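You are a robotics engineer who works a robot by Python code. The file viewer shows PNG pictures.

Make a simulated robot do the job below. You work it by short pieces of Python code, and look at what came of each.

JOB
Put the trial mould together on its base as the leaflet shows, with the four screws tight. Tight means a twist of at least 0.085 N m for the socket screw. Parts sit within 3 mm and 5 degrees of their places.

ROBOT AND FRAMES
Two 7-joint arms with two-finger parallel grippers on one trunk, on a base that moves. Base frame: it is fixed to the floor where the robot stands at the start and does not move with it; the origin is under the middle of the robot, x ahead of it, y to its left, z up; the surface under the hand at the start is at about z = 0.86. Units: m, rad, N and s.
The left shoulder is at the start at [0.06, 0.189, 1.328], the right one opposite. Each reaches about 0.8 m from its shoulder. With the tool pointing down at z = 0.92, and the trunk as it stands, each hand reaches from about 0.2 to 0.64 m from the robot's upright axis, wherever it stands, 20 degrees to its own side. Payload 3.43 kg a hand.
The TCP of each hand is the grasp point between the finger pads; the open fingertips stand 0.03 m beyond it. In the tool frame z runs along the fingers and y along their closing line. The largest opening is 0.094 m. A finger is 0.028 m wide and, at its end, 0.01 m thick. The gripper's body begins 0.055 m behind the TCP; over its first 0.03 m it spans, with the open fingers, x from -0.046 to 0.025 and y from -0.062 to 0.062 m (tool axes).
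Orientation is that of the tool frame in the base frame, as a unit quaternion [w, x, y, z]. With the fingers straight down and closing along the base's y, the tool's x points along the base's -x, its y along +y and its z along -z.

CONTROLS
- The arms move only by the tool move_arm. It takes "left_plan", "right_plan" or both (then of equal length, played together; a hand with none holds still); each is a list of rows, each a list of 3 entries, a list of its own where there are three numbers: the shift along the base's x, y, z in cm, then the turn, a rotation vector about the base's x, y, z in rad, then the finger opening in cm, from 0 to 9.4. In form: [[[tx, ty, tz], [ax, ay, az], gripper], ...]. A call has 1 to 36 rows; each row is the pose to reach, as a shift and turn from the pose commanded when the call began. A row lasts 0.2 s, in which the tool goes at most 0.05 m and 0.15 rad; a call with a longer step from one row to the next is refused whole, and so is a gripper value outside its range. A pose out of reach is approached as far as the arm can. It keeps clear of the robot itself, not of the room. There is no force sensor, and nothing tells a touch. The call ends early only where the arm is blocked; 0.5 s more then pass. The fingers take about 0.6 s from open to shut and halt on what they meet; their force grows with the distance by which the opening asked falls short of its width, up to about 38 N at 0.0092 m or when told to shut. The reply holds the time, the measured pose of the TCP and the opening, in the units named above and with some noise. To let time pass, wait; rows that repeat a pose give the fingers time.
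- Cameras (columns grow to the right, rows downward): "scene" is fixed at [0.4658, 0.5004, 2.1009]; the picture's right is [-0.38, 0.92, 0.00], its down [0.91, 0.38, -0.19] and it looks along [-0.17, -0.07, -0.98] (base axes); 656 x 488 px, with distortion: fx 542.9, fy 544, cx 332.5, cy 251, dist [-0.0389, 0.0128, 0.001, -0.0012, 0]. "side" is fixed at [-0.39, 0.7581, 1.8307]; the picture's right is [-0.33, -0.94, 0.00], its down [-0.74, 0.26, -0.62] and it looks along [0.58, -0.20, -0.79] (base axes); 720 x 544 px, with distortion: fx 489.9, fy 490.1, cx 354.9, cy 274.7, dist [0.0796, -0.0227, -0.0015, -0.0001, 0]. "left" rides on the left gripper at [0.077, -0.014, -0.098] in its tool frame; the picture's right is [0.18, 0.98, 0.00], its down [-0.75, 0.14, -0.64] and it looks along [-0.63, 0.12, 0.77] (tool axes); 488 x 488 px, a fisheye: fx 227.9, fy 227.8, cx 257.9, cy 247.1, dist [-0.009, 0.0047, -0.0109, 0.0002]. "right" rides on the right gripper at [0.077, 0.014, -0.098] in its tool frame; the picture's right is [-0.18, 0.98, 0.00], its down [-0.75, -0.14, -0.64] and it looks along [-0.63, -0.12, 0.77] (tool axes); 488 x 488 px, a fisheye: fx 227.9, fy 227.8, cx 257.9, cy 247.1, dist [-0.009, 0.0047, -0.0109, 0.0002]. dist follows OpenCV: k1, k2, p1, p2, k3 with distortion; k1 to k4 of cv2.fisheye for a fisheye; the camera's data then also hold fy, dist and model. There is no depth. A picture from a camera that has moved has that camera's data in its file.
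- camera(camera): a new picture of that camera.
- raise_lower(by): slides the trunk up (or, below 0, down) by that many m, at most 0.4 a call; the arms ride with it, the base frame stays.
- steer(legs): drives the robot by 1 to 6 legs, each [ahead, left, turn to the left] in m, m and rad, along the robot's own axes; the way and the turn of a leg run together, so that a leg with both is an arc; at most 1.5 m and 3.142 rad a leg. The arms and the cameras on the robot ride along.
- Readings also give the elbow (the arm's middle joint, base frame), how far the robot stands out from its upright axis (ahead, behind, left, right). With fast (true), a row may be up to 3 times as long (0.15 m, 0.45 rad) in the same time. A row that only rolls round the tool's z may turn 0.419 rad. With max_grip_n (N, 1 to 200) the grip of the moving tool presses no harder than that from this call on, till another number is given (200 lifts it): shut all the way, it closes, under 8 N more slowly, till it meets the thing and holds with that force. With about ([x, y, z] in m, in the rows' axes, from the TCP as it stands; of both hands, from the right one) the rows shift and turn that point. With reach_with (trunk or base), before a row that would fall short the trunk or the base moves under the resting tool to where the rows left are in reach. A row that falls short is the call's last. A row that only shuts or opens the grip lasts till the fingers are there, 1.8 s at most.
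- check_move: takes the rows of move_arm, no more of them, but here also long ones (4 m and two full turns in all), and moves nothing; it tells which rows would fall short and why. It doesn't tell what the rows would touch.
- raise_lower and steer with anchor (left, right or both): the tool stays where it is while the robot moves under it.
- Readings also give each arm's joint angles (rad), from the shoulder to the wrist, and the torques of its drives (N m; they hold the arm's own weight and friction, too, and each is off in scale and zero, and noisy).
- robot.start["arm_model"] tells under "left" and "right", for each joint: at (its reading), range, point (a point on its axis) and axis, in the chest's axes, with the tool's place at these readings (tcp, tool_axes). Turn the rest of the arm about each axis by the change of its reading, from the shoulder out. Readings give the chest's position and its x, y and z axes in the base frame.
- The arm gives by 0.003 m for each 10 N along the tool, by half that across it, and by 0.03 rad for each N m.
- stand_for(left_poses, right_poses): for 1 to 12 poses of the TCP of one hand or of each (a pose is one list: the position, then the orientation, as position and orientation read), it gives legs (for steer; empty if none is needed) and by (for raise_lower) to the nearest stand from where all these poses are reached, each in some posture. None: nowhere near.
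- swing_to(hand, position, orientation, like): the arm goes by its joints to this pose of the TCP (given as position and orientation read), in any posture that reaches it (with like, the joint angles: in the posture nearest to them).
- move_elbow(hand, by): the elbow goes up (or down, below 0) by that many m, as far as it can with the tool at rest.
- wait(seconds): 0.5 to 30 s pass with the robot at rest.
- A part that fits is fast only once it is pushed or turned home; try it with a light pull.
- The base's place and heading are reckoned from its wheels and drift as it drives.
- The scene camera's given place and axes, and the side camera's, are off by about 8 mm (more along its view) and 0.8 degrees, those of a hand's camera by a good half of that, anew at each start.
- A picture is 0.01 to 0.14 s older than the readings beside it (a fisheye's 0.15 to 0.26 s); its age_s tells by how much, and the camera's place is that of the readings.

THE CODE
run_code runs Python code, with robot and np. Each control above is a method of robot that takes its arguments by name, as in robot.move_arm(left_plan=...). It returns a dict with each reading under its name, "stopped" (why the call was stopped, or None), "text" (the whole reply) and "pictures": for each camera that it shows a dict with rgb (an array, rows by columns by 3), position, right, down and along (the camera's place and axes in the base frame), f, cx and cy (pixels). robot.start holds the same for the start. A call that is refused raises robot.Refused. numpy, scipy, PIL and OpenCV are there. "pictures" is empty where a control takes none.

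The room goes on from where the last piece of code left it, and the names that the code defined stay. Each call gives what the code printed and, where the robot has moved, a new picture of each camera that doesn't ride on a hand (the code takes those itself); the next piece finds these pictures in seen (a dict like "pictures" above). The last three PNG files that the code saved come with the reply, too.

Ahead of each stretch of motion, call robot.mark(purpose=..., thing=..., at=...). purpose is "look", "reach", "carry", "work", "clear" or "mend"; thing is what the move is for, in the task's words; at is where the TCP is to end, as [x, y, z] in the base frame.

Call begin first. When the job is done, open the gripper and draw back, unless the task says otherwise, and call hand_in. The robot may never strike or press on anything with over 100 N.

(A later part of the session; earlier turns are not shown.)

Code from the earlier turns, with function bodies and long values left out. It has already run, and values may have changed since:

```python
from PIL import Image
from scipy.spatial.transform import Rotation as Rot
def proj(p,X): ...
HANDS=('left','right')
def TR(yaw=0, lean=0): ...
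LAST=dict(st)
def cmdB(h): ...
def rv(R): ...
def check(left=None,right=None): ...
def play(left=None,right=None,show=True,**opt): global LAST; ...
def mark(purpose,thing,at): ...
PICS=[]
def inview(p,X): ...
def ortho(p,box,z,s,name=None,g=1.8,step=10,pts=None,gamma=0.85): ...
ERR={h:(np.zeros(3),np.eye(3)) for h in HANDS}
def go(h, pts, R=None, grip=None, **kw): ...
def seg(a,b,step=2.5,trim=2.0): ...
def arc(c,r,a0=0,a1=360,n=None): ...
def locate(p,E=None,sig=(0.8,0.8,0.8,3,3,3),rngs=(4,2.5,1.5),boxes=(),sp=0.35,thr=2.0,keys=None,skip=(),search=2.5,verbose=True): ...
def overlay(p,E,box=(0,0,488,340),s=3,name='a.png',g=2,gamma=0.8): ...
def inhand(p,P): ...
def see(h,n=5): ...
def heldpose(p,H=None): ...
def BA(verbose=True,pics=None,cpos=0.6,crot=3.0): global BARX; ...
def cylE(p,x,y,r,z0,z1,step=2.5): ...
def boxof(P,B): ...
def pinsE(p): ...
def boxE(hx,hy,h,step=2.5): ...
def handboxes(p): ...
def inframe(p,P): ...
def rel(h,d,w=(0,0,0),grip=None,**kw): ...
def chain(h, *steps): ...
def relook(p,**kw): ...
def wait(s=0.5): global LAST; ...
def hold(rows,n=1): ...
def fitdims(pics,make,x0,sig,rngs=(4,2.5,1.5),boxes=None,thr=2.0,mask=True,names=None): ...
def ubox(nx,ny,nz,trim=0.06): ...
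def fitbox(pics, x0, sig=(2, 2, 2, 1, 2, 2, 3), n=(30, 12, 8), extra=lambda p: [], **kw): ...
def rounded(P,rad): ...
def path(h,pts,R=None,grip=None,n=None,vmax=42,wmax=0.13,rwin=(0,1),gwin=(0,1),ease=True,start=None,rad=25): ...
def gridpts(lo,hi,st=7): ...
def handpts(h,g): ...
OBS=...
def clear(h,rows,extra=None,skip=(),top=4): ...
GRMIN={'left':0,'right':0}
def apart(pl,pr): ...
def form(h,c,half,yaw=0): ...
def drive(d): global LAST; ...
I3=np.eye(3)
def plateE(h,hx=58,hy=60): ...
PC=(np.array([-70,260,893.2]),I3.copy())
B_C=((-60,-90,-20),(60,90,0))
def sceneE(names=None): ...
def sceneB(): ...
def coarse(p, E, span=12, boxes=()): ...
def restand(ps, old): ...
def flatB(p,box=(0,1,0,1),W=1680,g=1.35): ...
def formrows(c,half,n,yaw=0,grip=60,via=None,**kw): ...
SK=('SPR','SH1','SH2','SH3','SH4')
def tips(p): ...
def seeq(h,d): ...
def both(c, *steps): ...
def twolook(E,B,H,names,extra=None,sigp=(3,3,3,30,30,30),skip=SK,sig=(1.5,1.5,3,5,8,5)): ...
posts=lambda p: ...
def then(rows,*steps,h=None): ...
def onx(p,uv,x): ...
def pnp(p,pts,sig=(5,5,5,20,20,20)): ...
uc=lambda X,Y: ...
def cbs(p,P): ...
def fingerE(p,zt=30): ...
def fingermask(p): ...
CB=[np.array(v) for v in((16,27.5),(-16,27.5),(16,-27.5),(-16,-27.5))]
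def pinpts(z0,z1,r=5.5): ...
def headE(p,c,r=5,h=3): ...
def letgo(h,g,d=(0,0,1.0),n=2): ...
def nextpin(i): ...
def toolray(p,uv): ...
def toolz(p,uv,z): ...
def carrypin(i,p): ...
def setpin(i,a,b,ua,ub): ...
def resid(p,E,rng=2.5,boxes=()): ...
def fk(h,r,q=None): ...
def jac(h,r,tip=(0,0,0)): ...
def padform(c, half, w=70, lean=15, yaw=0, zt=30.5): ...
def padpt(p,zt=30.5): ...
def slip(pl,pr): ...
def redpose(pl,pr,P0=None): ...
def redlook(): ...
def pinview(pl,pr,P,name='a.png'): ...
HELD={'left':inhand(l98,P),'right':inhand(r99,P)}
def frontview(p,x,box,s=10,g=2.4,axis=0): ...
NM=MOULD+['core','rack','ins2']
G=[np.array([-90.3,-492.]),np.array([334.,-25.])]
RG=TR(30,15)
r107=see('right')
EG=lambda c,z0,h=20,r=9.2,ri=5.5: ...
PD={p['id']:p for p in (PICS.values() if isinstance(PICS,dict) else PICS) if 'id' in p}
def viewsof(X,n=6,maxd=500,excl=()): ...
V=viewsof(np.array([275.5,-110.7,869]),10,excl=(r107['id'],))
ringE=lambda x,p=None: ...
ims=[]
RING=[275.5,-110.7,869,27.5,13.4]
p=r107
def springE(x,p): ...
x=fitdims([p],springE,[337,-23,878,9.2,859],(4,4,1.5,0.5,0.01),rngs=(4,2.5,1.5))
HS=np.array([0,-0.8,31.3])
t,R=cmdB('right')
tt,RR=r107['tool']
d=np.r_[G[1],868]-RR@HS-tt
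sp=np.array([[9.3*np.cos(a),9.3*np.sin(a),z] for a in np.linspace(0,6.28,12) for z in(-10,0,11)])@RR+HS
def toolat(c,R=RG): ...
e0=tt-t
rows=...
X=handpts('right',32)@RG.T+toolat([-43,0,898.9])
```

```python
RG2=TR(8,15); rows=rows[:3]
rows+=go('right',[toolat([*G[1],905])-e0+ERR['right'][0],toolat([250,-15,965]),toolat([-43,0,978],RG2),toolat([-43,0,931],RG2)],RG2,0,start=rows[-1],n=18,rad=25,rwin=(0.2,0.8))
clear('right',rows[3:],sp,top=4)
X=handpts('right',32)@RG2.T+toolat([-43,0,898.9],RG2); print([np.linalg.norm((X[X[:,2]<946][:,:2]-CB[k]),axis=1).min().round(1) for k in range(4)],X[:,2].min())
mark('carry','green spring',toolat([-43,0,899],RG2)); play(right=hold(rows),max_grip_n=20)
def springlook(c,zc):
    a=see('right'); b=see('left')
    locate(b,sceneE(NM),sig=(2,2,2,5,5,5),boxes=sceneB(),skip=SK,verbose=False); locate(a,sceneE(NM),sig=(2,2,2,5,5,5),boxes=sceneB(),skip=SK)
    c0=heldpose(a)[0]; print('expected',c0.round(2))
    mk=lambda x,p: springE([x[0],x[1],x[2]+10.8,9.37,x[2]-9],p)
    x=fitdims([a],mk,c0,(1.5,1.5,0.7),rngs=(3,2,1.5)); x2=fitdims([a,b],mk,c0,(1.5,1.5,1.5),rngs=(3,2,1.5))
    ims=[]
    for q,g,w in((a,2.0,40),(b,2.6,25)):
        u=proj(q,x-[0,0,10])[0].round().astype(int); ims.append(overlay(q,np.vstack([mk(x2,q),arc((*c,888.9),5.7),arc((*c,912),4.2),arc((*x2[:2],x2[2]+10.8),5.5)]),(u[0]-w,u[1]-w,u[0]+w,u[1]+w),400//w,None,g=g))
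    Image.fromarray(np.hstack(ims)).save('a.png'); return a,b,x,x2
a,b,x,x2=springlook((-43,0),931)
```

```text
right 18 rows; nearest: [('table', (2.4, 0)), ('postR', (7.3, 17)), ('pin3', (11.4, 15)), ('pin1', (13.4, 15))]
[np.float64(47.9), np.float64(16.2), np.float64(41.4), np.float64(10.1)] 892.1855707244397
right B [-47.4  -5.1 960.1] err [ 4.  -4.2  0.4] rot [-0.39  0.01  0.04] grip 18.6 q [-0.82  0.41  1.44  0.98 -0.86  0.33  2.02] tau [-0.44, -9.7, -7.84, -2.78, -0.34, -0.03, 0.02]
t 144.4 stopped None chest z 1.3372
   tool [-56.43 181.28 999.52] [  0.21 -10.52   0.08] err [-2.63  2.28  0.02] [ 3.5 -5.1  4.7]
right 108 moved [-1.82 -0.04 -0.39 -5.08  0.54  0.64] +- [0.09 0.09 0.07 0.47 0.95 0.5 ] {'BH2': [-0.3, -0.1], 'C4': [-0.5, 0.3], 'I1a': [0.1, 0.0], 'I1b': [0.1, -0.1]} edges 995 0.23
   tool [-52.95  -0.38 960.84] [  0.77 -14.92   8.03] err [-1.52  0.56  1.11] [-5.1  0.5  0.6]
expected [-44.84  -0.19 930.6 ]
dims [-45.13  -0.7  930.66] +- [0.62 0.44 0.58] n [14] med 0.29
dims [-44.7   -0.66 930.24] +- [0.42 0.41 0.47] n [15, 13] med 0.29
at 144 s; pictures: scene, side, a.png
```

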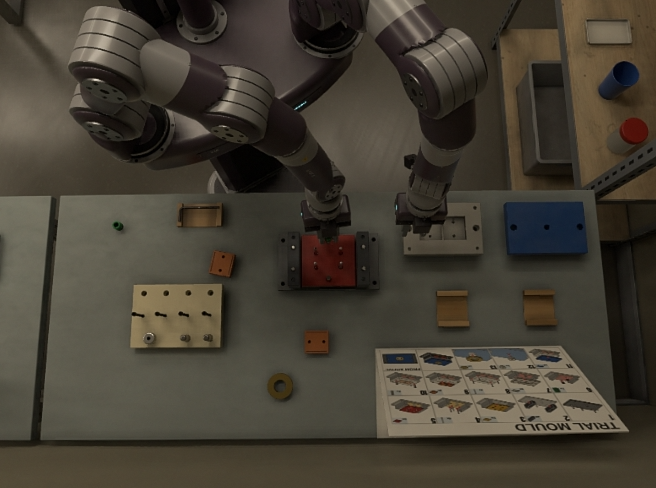

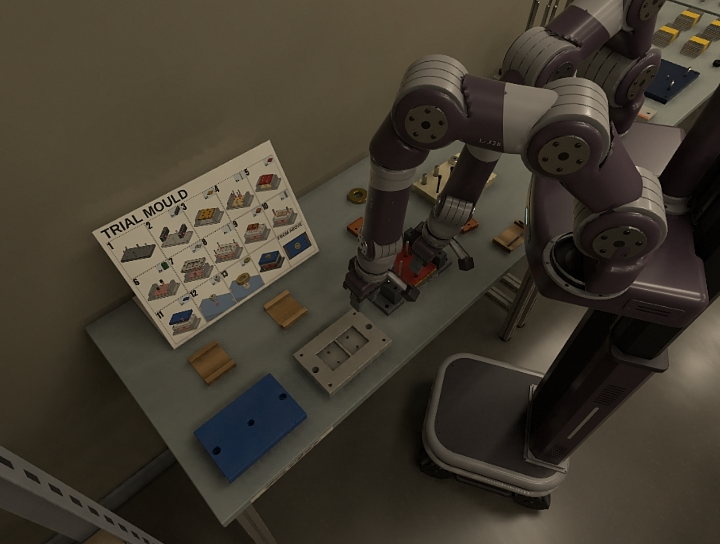

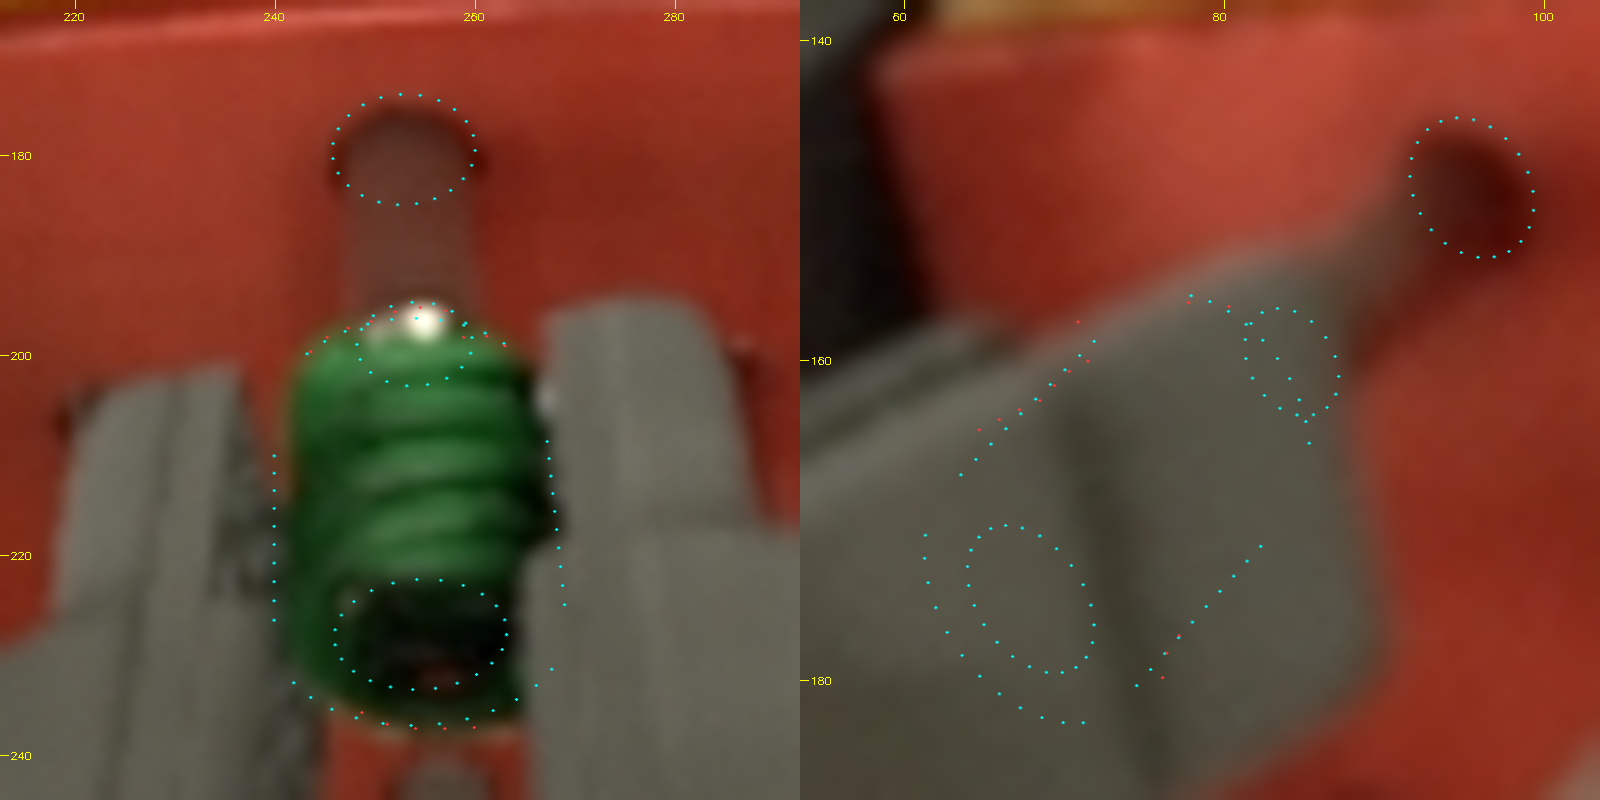

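```python
t0=np.array(LAST['right_joint torques']); e0=ERR['right'][0].copy()
play(right=hold(rel('right',[(2.1,0.3,-3),(0,0,-11)],n=5,rad=2)))
a=see('right'); locate(a,sceneE(NM),sig=(2,2,3,5,5,5),boxes=sceneB(),skip=SK); print(ERR['right'][0]-e0,(np.array(LAST['right_joint torques'])-t0).round(2))
c0=heldpose(a)[0]; print(c0.round(2)); a['edgepts']=[]
overlay(a,np.vstack([springE([c0[0],c0[1],c0[2]+10.8,9.37,c0[2]-9],a),arc((-43,0,888.9),5.7),arc((*c0[:2],c0[2]+10.8),5.5)]),(215,170,295,250),10,'a.png',g=2.0);
```

```text
right B [-44.2  -4.4 945.5] err [ 5.1 -3.8 -0.2] rot [-0.39  0.01  0.04] grip 18.6 q [-0.82  0.47  1.44  0.92 -0.87  0.32  2.04] tau [-0.56, -10.29, -8.18, -2.39, -0.2, -0.1, -0.07]
t 145.8 stopped None chest z 1.3372
right 110 moved [-0.01  0.24 -0.39 -0.59 -0.4   0.54] +- [0.08 0.08 0.07 0.47 0.97 0.53] {'BH2': [-0.4, -0.1], 'C4': [-0.6, 0.2], 'I1a': [0.2, -0.0], 'I1b': [-0.1, -0.2]} edges 948 0.23
   tool [-50.86   0.16 946.46] [  0.73 -14.94   8.06] err [-1.53  0.8   0.72] [-5.7  0.1  1.2]
[-0.0124  0.24   -0.3872] [-0.12 -0.59 -0.34  0.39  0.14 -0.07 -0.09]
[-42.74   0.33 916.22]
at 146 s; pictures: scene, side, a.png
```

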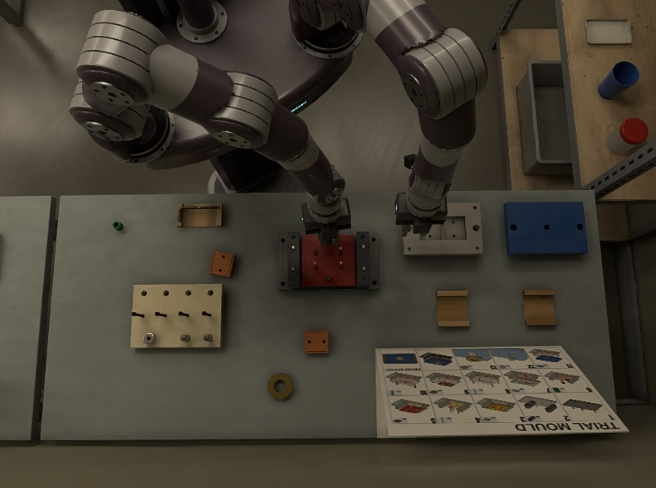

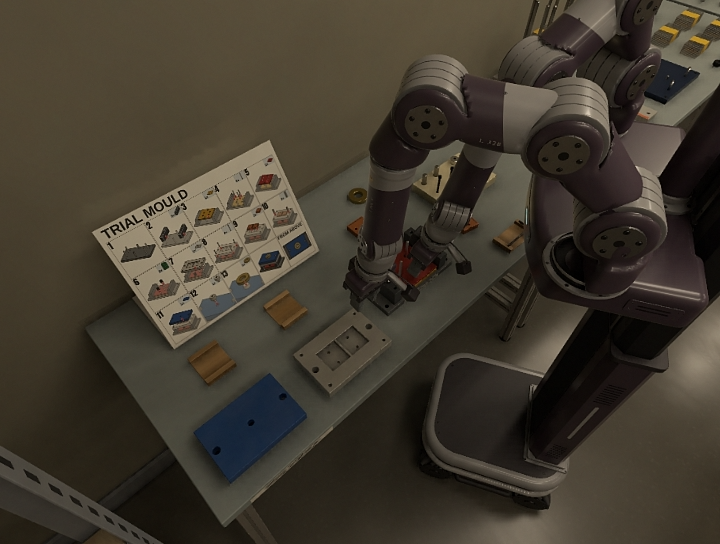

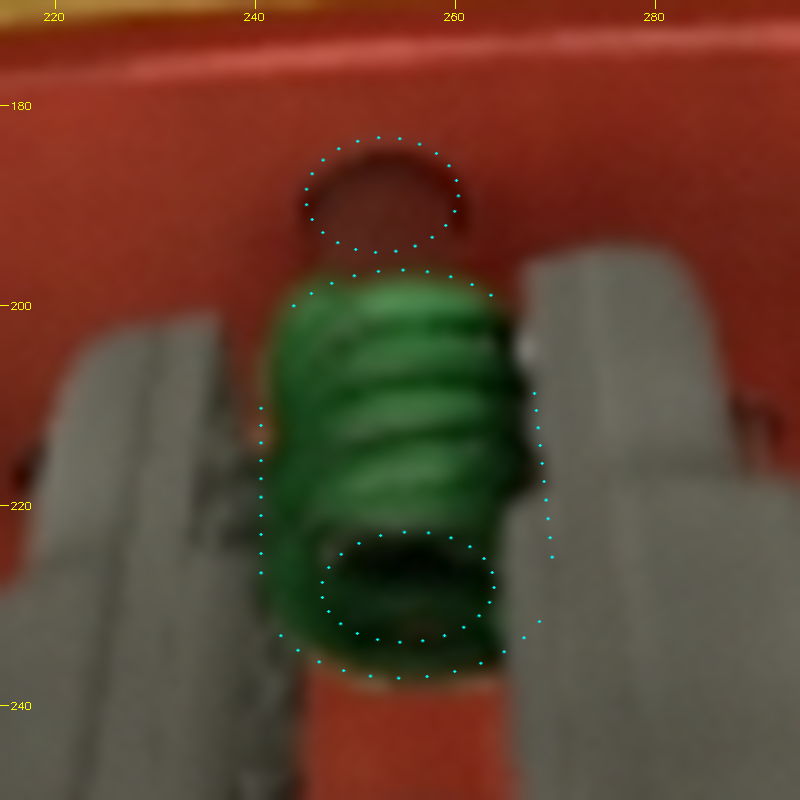

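```python
rows=rel('right',[(-0.2,-0.2,-17.9)],n=4); rows=hold(rows); s=rows[-1]
rows+=[(s[0]+[0,0,0.5],s[1],25),(s[0]+[0,0,1],s[1],29)]
ERR['right']=(np.array([0.0,0.0,1.3]),I3); R1=TR(-40,0); HS1=np.array([0,-0.8,29.5]); tg=np.r_[G[0],868]-R1@HS1
t=s[0]+np.array([-1.5,0.8,0.7])
rr=go('right',[[t[0]-4,t[1],1000],[20,-200,990],[10,-400,965],tg+[0,0,45],tg+[0,0,2]],R1,44,start=rows[-1],n=22,rad=45,rwin=(0.15,0.9),gwin=(0.4,0.8))
OBS['sprN']=((-52.5,-9.4,888),(-33.5,9.4,910))
clear('right',rr,top=6,skip=('sprN','postR')); check(right=rows+rr)
```

```text
right 22 rows; nearest: [('red', (5.2, 0)), ('pin3', (6.0, 0)), ('table', (7.0, 21)), ('g1', (7.6, 19)), ('pin1', (11.9, 0)), ('yellow', (13.9, 0))]
right hand would fall short: row 18, 19, 20, 21, 22, 23, 24, 25, 26, 27, 28, 29 (row 18: joint 3, 7 at its end (1 is at the shoulder); short by 0.041 m and 0.07 rad; another posture of the arm reaches the last pose; with reach_with the robot looks for a place from which the rows are in reach)
at 146 s; pictures: scene, side
```

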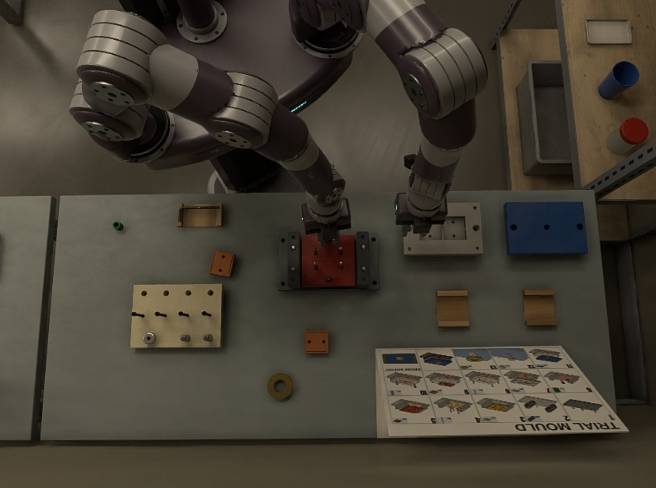

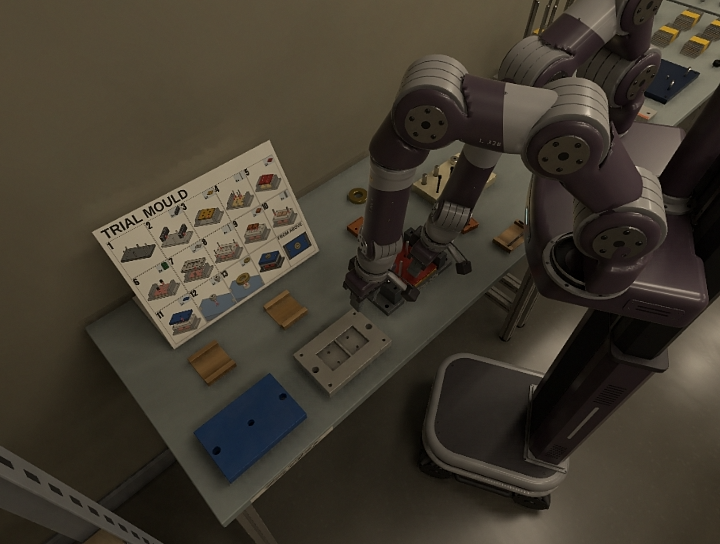

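```python
def goT(h,pts,yl0,yl1,grip,n,start=None,ywin=(0,1),lwin=(0,1),**kw):
    # like go, with heading and lean each changed over its own share of the rows
    rows=go(h,pts,None,grip,n=n,start=start,**kw); R0=(cmdB(h) if start is None else start)[1]; Re=ERR[h][1]; out=[]
    d0=rv(R0@(Re.T@TR(*yl0)).T)
    sm=lambda t,w: (lambda a: 0.5*a+0.5*a*a*(3-2*a))(np.clip((t-w[0])/(w[1]-w[0]),0,1))
    for i,r_ in enumerate(rows):
        t=(i+1)/n; out.append((r_[0],Rot.from_rotvec(d0*(1-t)).as_matrix()@Re.T@TR(yl0[0]+(yl1[0]-yl0[0])*sm(t,ywin),yl0[1]+(yl1[1]-yl0[1])*sm(t,lwin)),r_[2]))
    st=[(cmdB(h) if start is None else start)]+out
    print('max step',max(np.linalg.norm(a[0]-b[0]) for a,b in zip(st[1:],st[:-1])).round(1),max(np.linalg.norm(rv(a[1]@b[1].T)) for a,b in zip(st[1:],st[:-1])).round(3))
    return out
rr=goT('right',[[t[0]-4,t[1],1000],[20,-200,990],[10,-400,965],tg+[0,0,45],tg+[0,0,2]],(8,15),(-40,0),44,23,start=rows[-1],rad=45,lwin=(0.1,0.3),ywin=(0.3,0.85),gwin=(0.4,0.8))
clear('right',rr,top=6,skip=('sprN','postR')); check(right=rows+rr)
```

```text
max step 38.4 0.083
right 23 rows; nearest: [('red', (5.1, 0)), ('pin3', (6.0, 0)), ('table', (7.0, 22)), ('g1', (7.9, 19)), ('pin1', (11.9, 0)), ('yellow', (13.8, 0))]
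every row is in reach
at 146 s; pictures: scene, side
```

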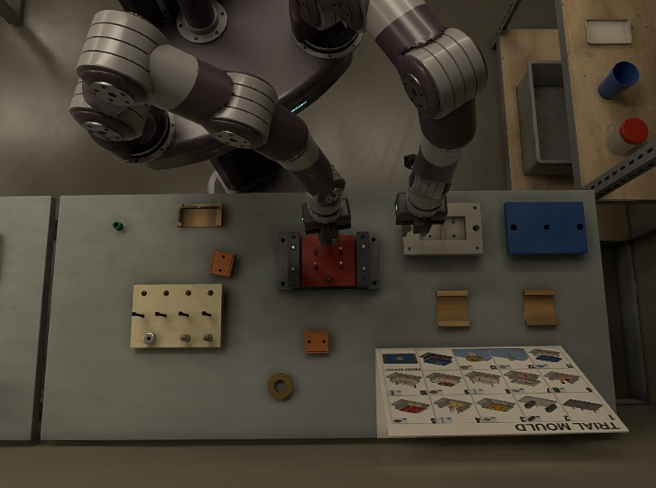

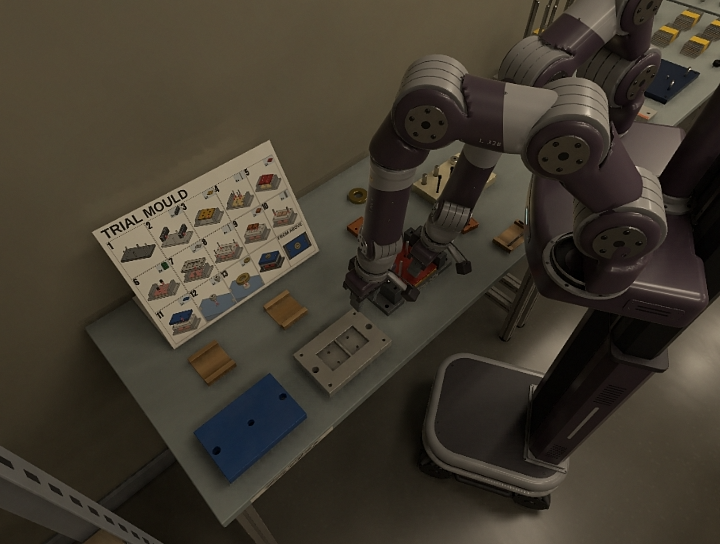

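```python
play(right=rows[:5])
mark('reach','green spring',tg); GRMIN['right']=0; play(right=hold(rows[5:]+rr))
a=see('right'); b=see('left'); r111=a
locate(b,sceneE(NM),sig=(2,2,2,5,5,5),boxes=sceneB(),skip=SK,verbose=False); b['edgepts']=[]; a['edgepts']=[]
u=proj(b,np.array([-43,0,899]))[0].round().astype(int)
Image.fromarray(np.hstack([overlay(a,EG(G[0],858,21,9.4),(205,165,305,255),9,None,g=2.0),overlay(b,EG((-43,0),888.9,21,9.4),(u[0]-22,u[1]-22,u[0]+23,u[1]+23),18,None,g=2.4)])).save('a.png')
overlay(a,sceneE(['rack','base']),(0,0,488,400),3,'b.png',g=1.8);
```

```text
right B [-46.   -4.5 932.9] err [ 3.5 -3.7  5.1] rot [-0.18 -0.14  0.06] grip 18.6 q [-0.82  0.53  1.46  0.86 -0.89  0.32  2.06] tau [-1.29, -8.08, -5.96, -1.6, -0.04, -0.8, -0.08]
t 146.9 stopped None chest z 1.338
right B [ -86.2 -497.1  899.1] err [ 3.6 -5.7  0.9] rot [0.06 0.1  0.27] grip 43.9 q [ 1.62  0.53  1.51  1.3   0.   -0.19 -0.4 ] tau [-0.78, -7.45, -4.22, 0.01, -0.2, -0.14, 0.0]
t 153.5 stopped None chest z 1.3426
   tool [-55.69 179.46 999.79] [  0.28 -10.4    0.08] err [-1.89  0.46  0.29] [ 4.7 -3.   4.8]
at 154 s; pictures: scene, side, a.png, b.png
```

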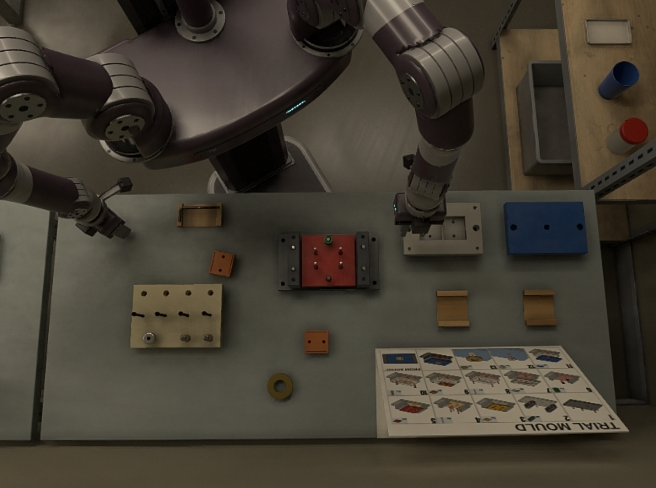

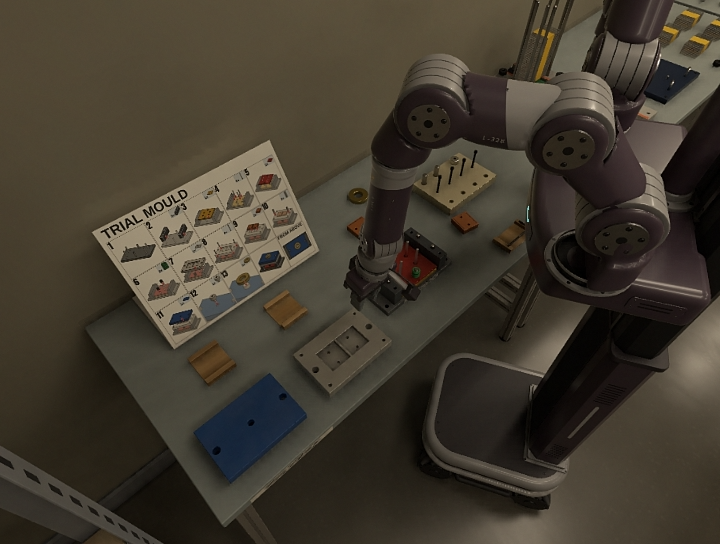

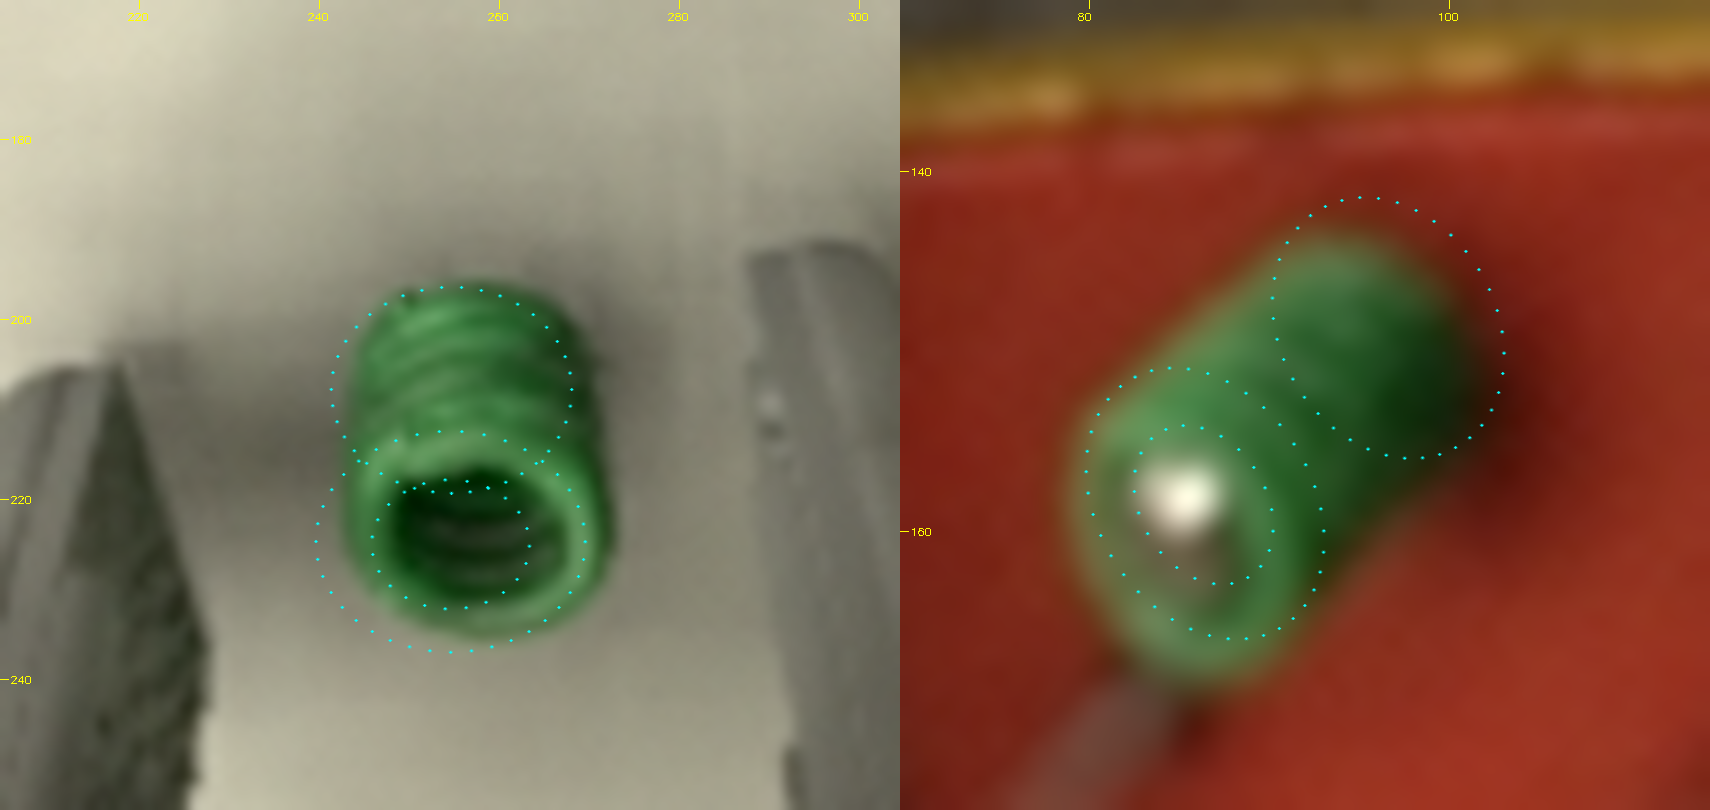

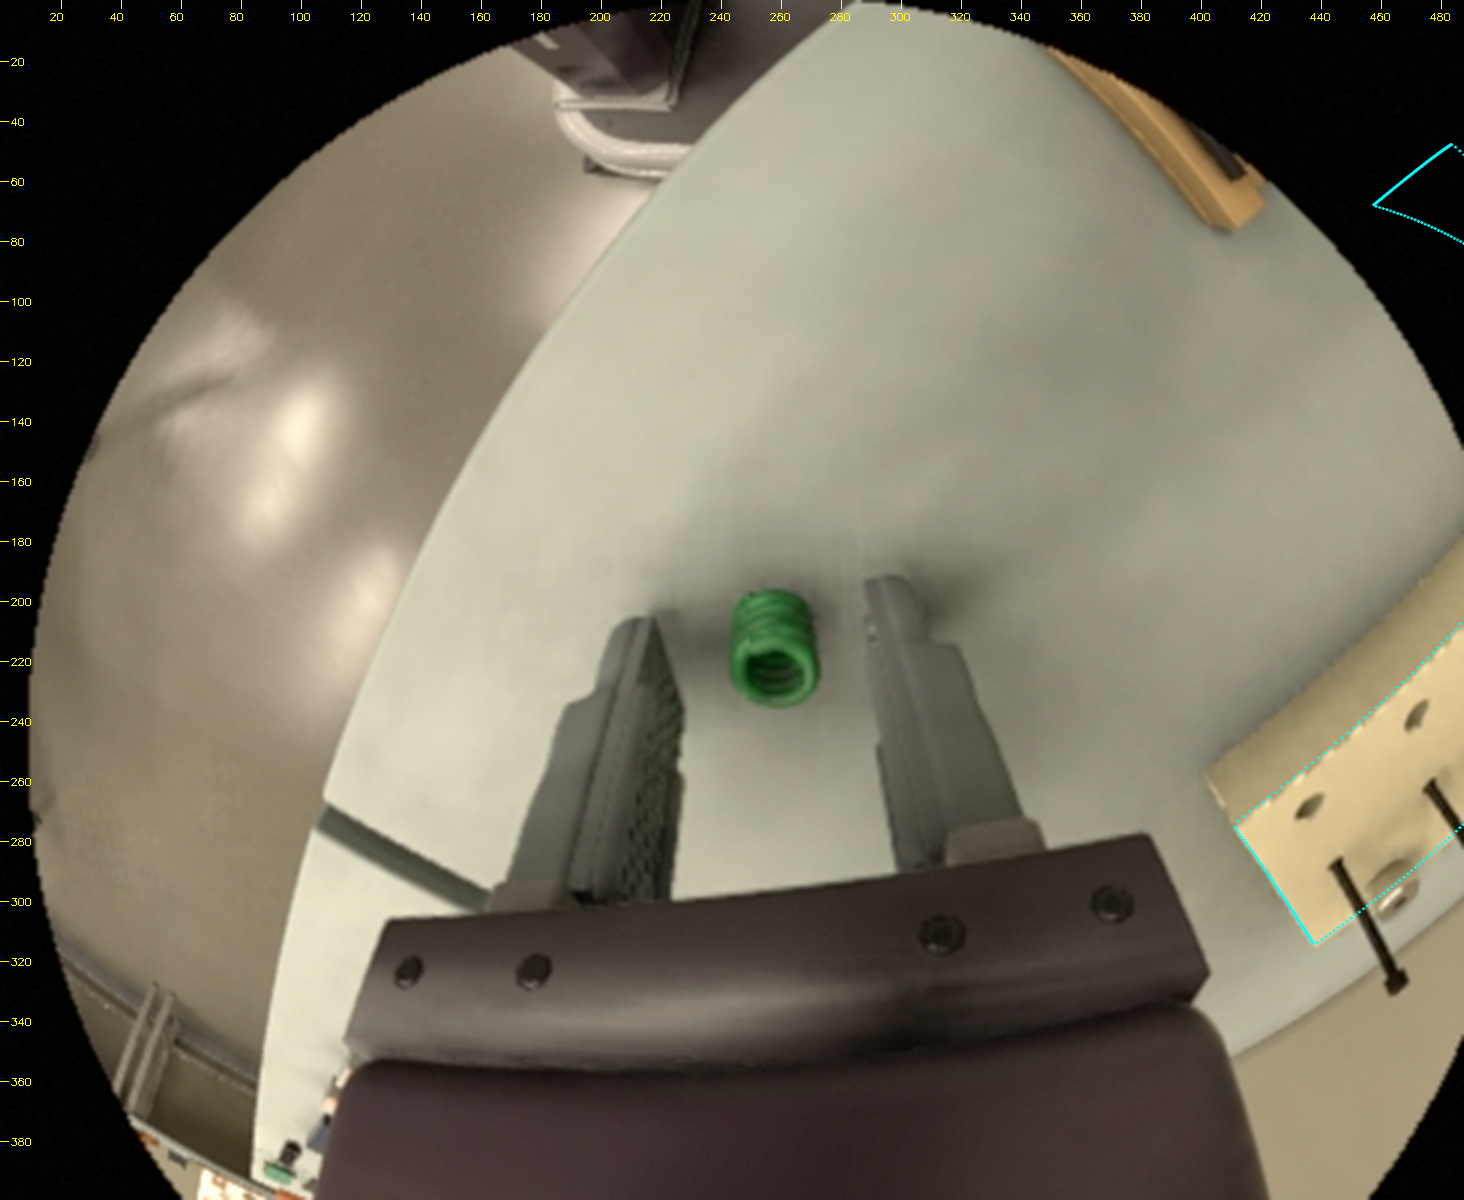

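```python
p=r111; locate(p,sceneE(['rack']),sig=(1.5,1.5,1,3,3,3),keys=[])
x=fitdims([p],springE,[G[0][0]+0.5,G[0][1]+2,878.5,9.37,858.5],(3,3,1.5,0.3,0.01),rngs=(4,2.5,1.5)); G[0]=x[:2]
b1=overlay(p,np.vstack([springE(x,p),arc((*x[:2],x[2]),6)]),(215,180,295,260),10,None,g=2.0); Image.fromarray(b1).save('b.png')
HS=HS1; t,R=cmdB('right'); tt,RR=p['tool']; d=np.r_[G[0],868]-RR@HS-tt; print(d.round(2))
rows=[(t+d*0.6,R,34),(t+d,R,26),(t+d,R,0)]; HELD['right']=(HS,RR.T); GRMIN['right']=18
sp=np.array([[9.3*np.cos(a),9.3*np.sin(a),z] for a in np.linspace(0,6.28,12) for z in(-10,0,11)])@RR+HS
ERR['right']=(np.array([0.0,0.5,1.2]),I3); e0=tt-t; R2=TR(0,0); OBS.pop('g1')
rows+=goT('right',[toolat([*G[0],915],RR)-e0+ERR['right'][0],toolat([20,-390,945],R2),toolat([45,-150,970],R2),toolat([43,0,975],R2),toolat([43,0,931],R2)],(-40,0),(0,0),0,21,start=rows[-1],rad=30,ywin=(0.15,0.75))
clear('right',rows[3:],sp,top=6); check(right=rows)
```

```text
right 111 moved [ 0.39  0.11 -0.6  -0.07  3.57  1.56] +- [0.94 0.46 0.71 2.53 1.84 2.13] {} edges 119 0.19
   tool [ -89.39 -491.27  898.9 ] [ -0.08   0.19 -39.91] err [0.39 0.11 0.7 ] [-0.1  3.6  1.6]
dims [ -89.23 -489.91  878.26    9.65  858.5 ] +- [0.19 0.21 0.58 0.12 0.01] n [42] med 0.16
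[ 0.78  1.98 -1.4 ]
max step 41.0 0.069
right 21 rows; nearest: [('table', (1.5, 0)), ('postL', (7.4, 20)), ('pin0', (11.5, 18)), ('pin2', (12.0, 18)), ('red', (32.1, 20)), ('dowR24', (40.0, 15))]
every row is in reach
at 154 s; pictures: scene, side, b.png
```

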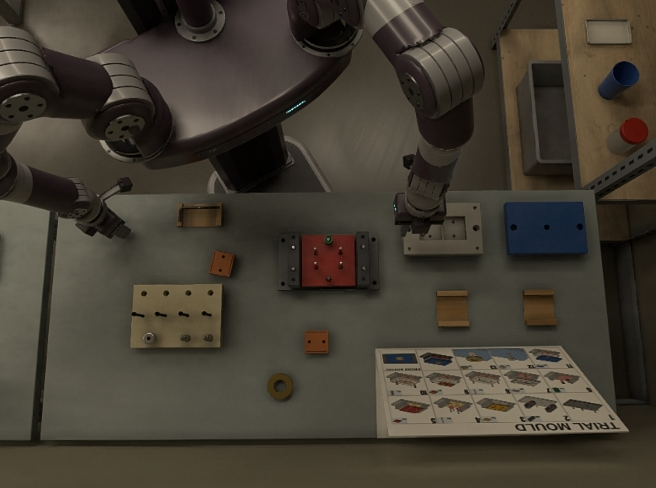

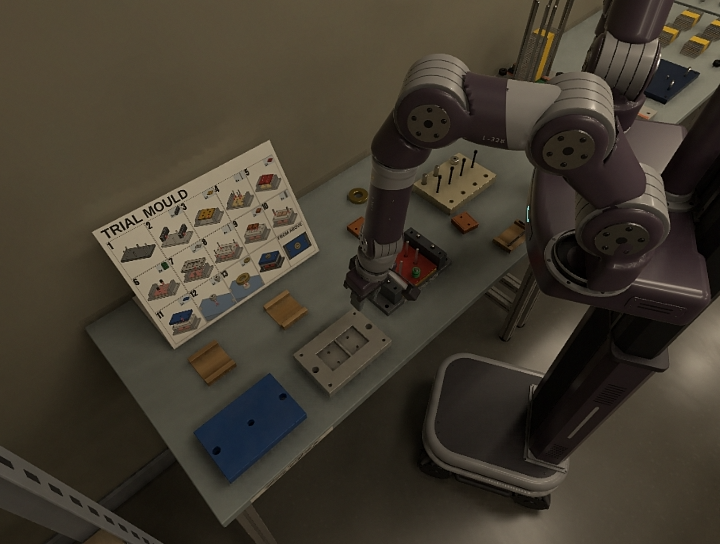

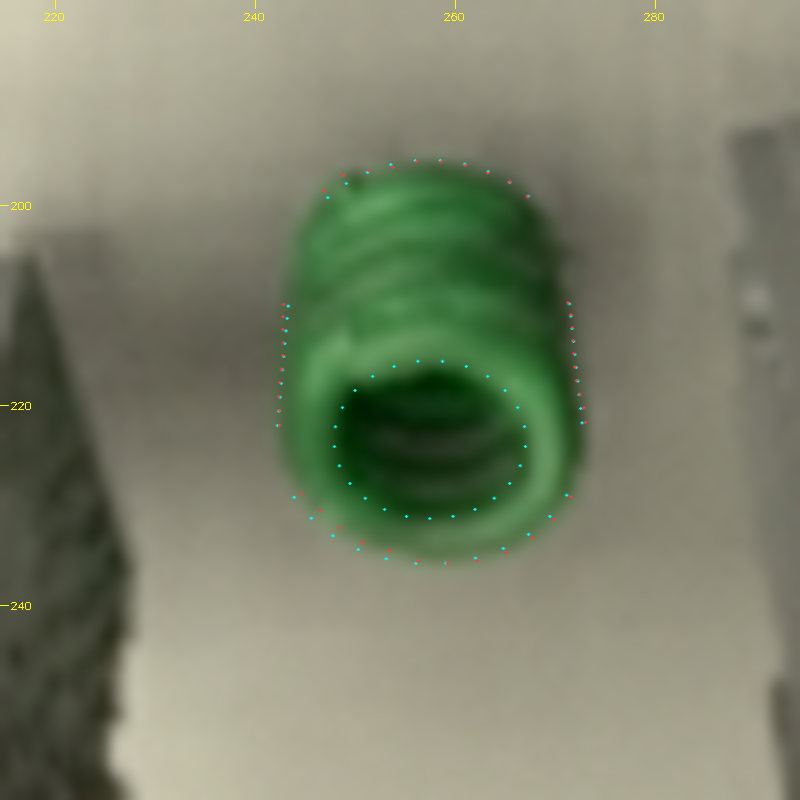

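```python
mark('carry','green spring',toolat([43,0,899],R2)); play(right=hold(rows))
a,b,x,x2=springlook((43,0),931)
a['edgepts']=[]; u=proj(a,np.array([-43,0,900]))[0].round().astype(int)
overlay(a,EG((-43,0),888.9,22,9.4,6.2),(u[0]-30,u[1]-30,u[0]+30,u[1]+30),12,'b.png',g=2.0);
```

```text
right B [ 46.3  -2.7 958.2] err [ 3.3 -3.  -1.1] rot [-0.07  0.25  0.14] grip 18.4 q [-0.45  0.75  0.93  1.1   0.01  0.36  0.97] tau [-1.09, -12.6, -8.5, -2.52, -0.25, -0.23, 0.0]
t 160.2 stopped None chest z 1.3428
   tool [-55.99 181.1  999.54] [  0.18 -10.42   0.06] err [-2.19  2.1   0.04] [ 3.  -3.3  4.4]
right 113 moved [-0.18  1.37 -0.12 -0.39  0.41  3.67] +- [0.1  0.06 0.08 0.5  1.14 0.32] {'I1a': [-0.1, -0.0], 'I1b': [-0.1, -0.1]} edges 901 0.2
   tool [ 42.82   2.17 960.38] [-0.02  0.02  0.21] err [-0.18  1.87  1.08] [-0.4  0.4  3.7]
expected [ 42.81   1.36 930.88]
dims [ 43.66   1.33 930.91] +- [0.45 0.45 0.63] n [13] med 0.27
dims [ 43.95   0.77 930.05] +- [0.38 0.39 0.55] n [13, 38] med 0.53
at 160 s; pictures: scene, side, a.png, b.png
```

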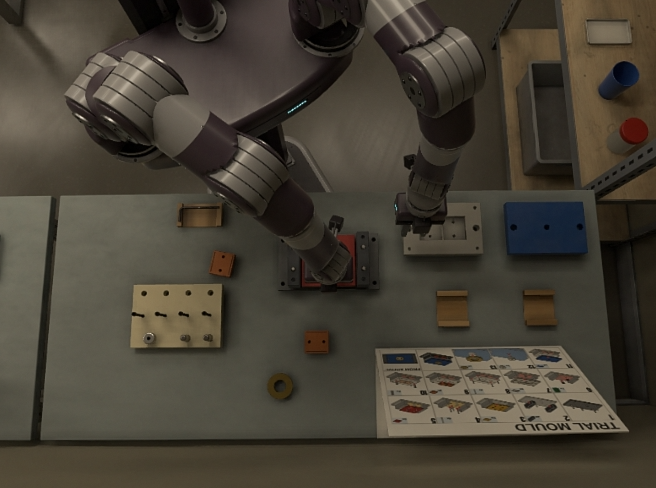

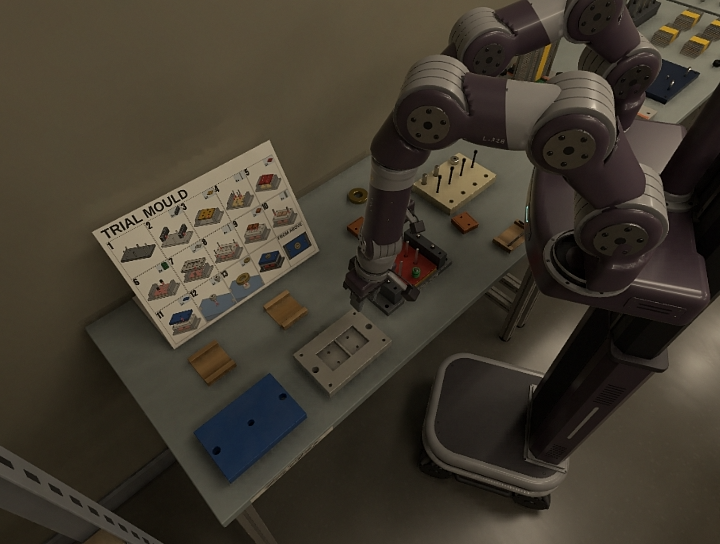

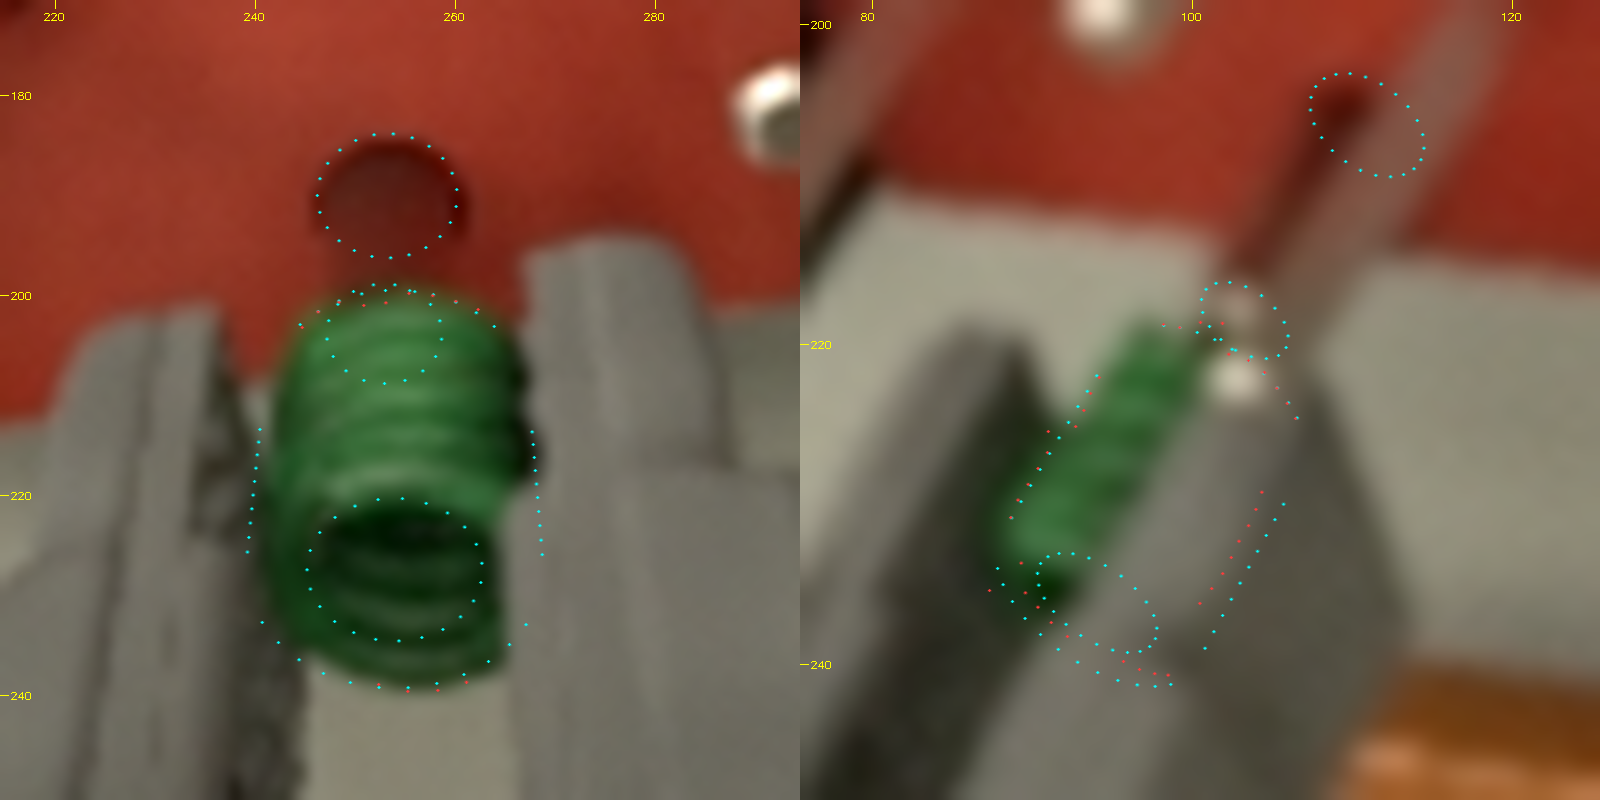

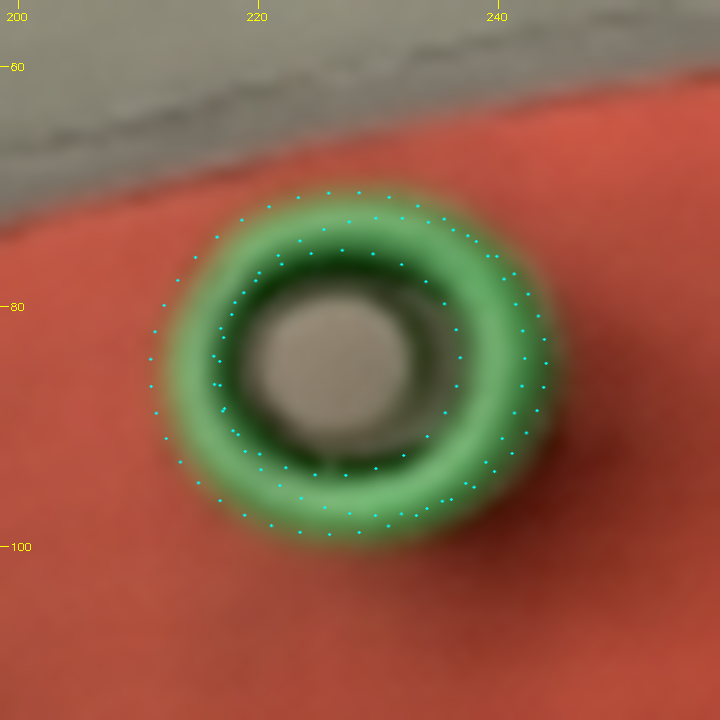

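```python
r113=a; PD={p['id']:p for p in (PICS.values() if isinstance(PICS,dict) else PICS) if 'id' in p}
print(PC,B_C); V=viewsof(np.array([-70,260,890.]),14); print([(d,i,PD[i]['cam'][0],PD[i]['Cc'].round(0).tolist()) for d,i in V])
HC=[(-70+a_,260+b_,3.5) for a_ in(-16,16) for b_ in(-27.5,27.5)]+[(-70+a_,260+b_) for a_ in np.linspace(-27,27,7) for b_ in(-52.5,-2.5,2.5,52.5)]
Image.fromarray(np.vstack([ortho(p,(-105,-35,200,320),893.2,8,pts=HC,g=1.7) for p in(b,PD[36])])).save('a.png')
```

```text
(array([-70. , 260. , 893.2]), array([[1., 0., 0.],
       [0., 1., 0.],
       [0., 0., 1.]])) ((-60, -90, -20), (60, 90, 0))
[(93, 32, 'l', [-64.0, 267.0, 983.0]), (94, 30, 'l', [-68.0, 266.0, 983.0]), (104, 34, 'l', [-63.0, 267.0, 994.0]), (165, 28, 'l', [-72.0, 263.0, 1055.0]), (191, 36, 'l', [-173.0, 267.0, 1051.0]), (200, 37, 'r', [5.0, 297.0, 1072.0]), (232, 107, 'l', [-149.0, 166.0, 1087.0]), (232, 109, 'l', [-150.0, 166.0, 1086.0]), (232, 114, 'l', [-150.0, 166.0, 1086.0]), (233, 112, 'l', [-149.0, 164.0, 1087.0]), (235, 55, 'l', [-139.0, 155.0, 1088.0]), (235, 57, 'l', [-139.0, 155.0, 1088.0]), (235, 59, 'l', [-139.0, 154.0, 1089.0]), (235, 61, 'l', [-139.0, 155.0, 1088.0])]
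at 160 s; pictures: a.png
```

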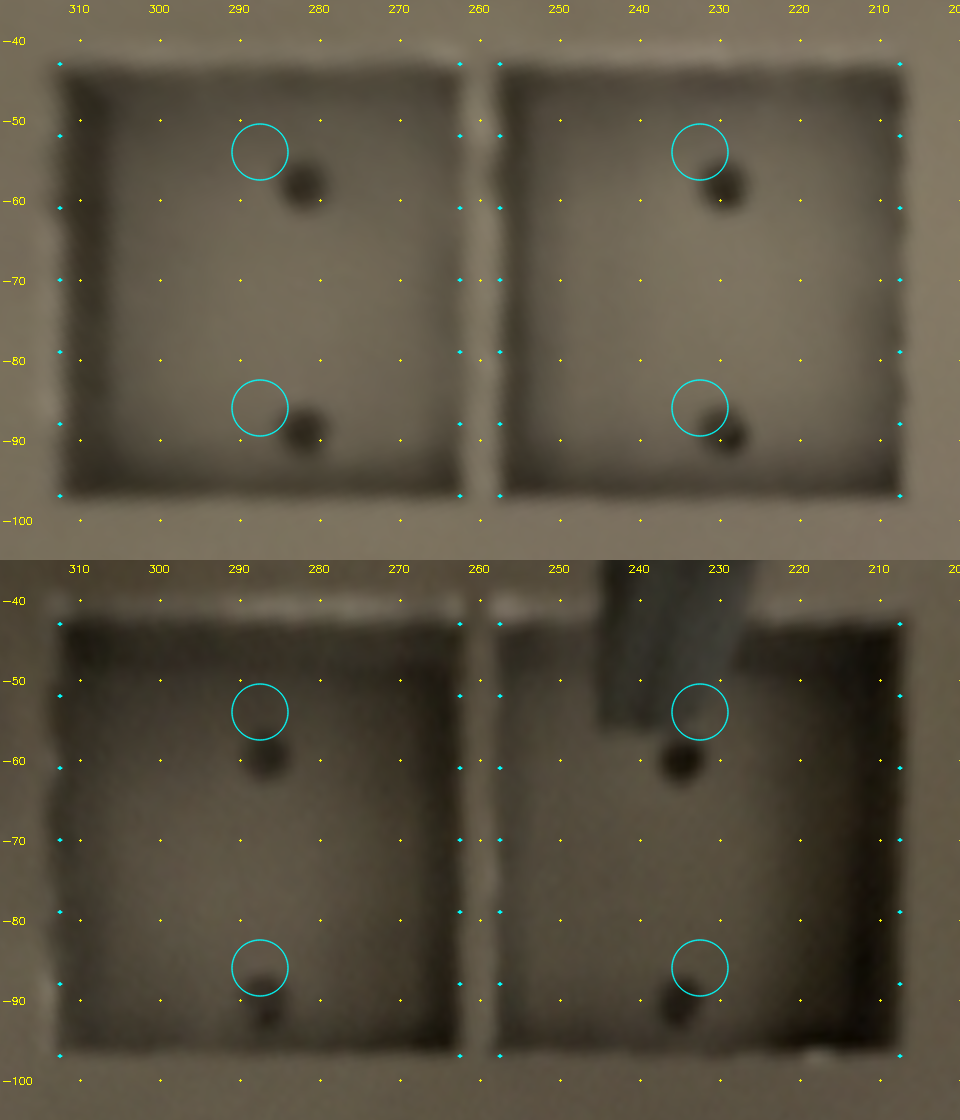

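```python
def crop(p,X,w,s,E=None,g=2.4):
    p['edgepts']=[]; u=proj(p,np.array(X,float))[0].round().astype(int)
    return overlay(p,E if E is not None else np.zeros((1,6)),(u[0]-w,u[1]-w,u[0]+w,u[1]+w),s,None,g=g)
L=[(i,p['cam'][0],p['Cc'].round(0).tolist()) for i,p in PD.items() if p['cam'] in HANDS and 42<=i<=60]; print(L)
ims=[]
for i,k in((47,1),(49,1),(49,3),(48,0),(48,3),(50,3)):
    p=PD[i]; ims.append(crop(p,[*CB[k],879],16,20,np.vstack([arc((*CB[k],880.3),5.3,n=12),arc((*CB[k],876.3),5.3,n=6)]),g=3.0))
Image.fromarray(np.vstack([np.hstack(ims[:3]),np.hstack(ims[3:])])).save('a.png')
```

```text
[(42, 'l', [-171.0, -15.0, 1017.0]), (43, 'r', [2.0, 16.0, 1036.0]), (44, 'l', [-177.0, -14.0, 988.0]), (45, 'r', [5.0, 18.0, 1009.0]), (47, 'l', [-168.0, -14.0, 1009.0]), (48, 'r', [9.0, 15.0, 1033.0]), (49, 'l', [-167.0, -14.0, 998.0]), (50, 'r', [8.0, 14.0, 1034.0]), (51, 'r', [-11.0, -250.0, 1043.0]), (52, 'l', [-139.0, 154.0, 1089.0]), (53, 'r', [-11.0, -250.0, 1042.0]), (54, 'r', [-64.0, 42.0, 1073.0]), (55, 'l', [-139.0, 155.0, 1088.0]), (56, 'r', [-64.0, 44.0, 1056.0]), (57, 'l', [-139.0, 155.0, 1088.0]), (58, 'r', [-8.0, -301.0, 1041.0]), (59, 'l', [-139.0, 154.0, 1089.0]), (60, 'r', [-97.0, 44.0, 1067.0])]
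at 160 s; pictures: a.png
```

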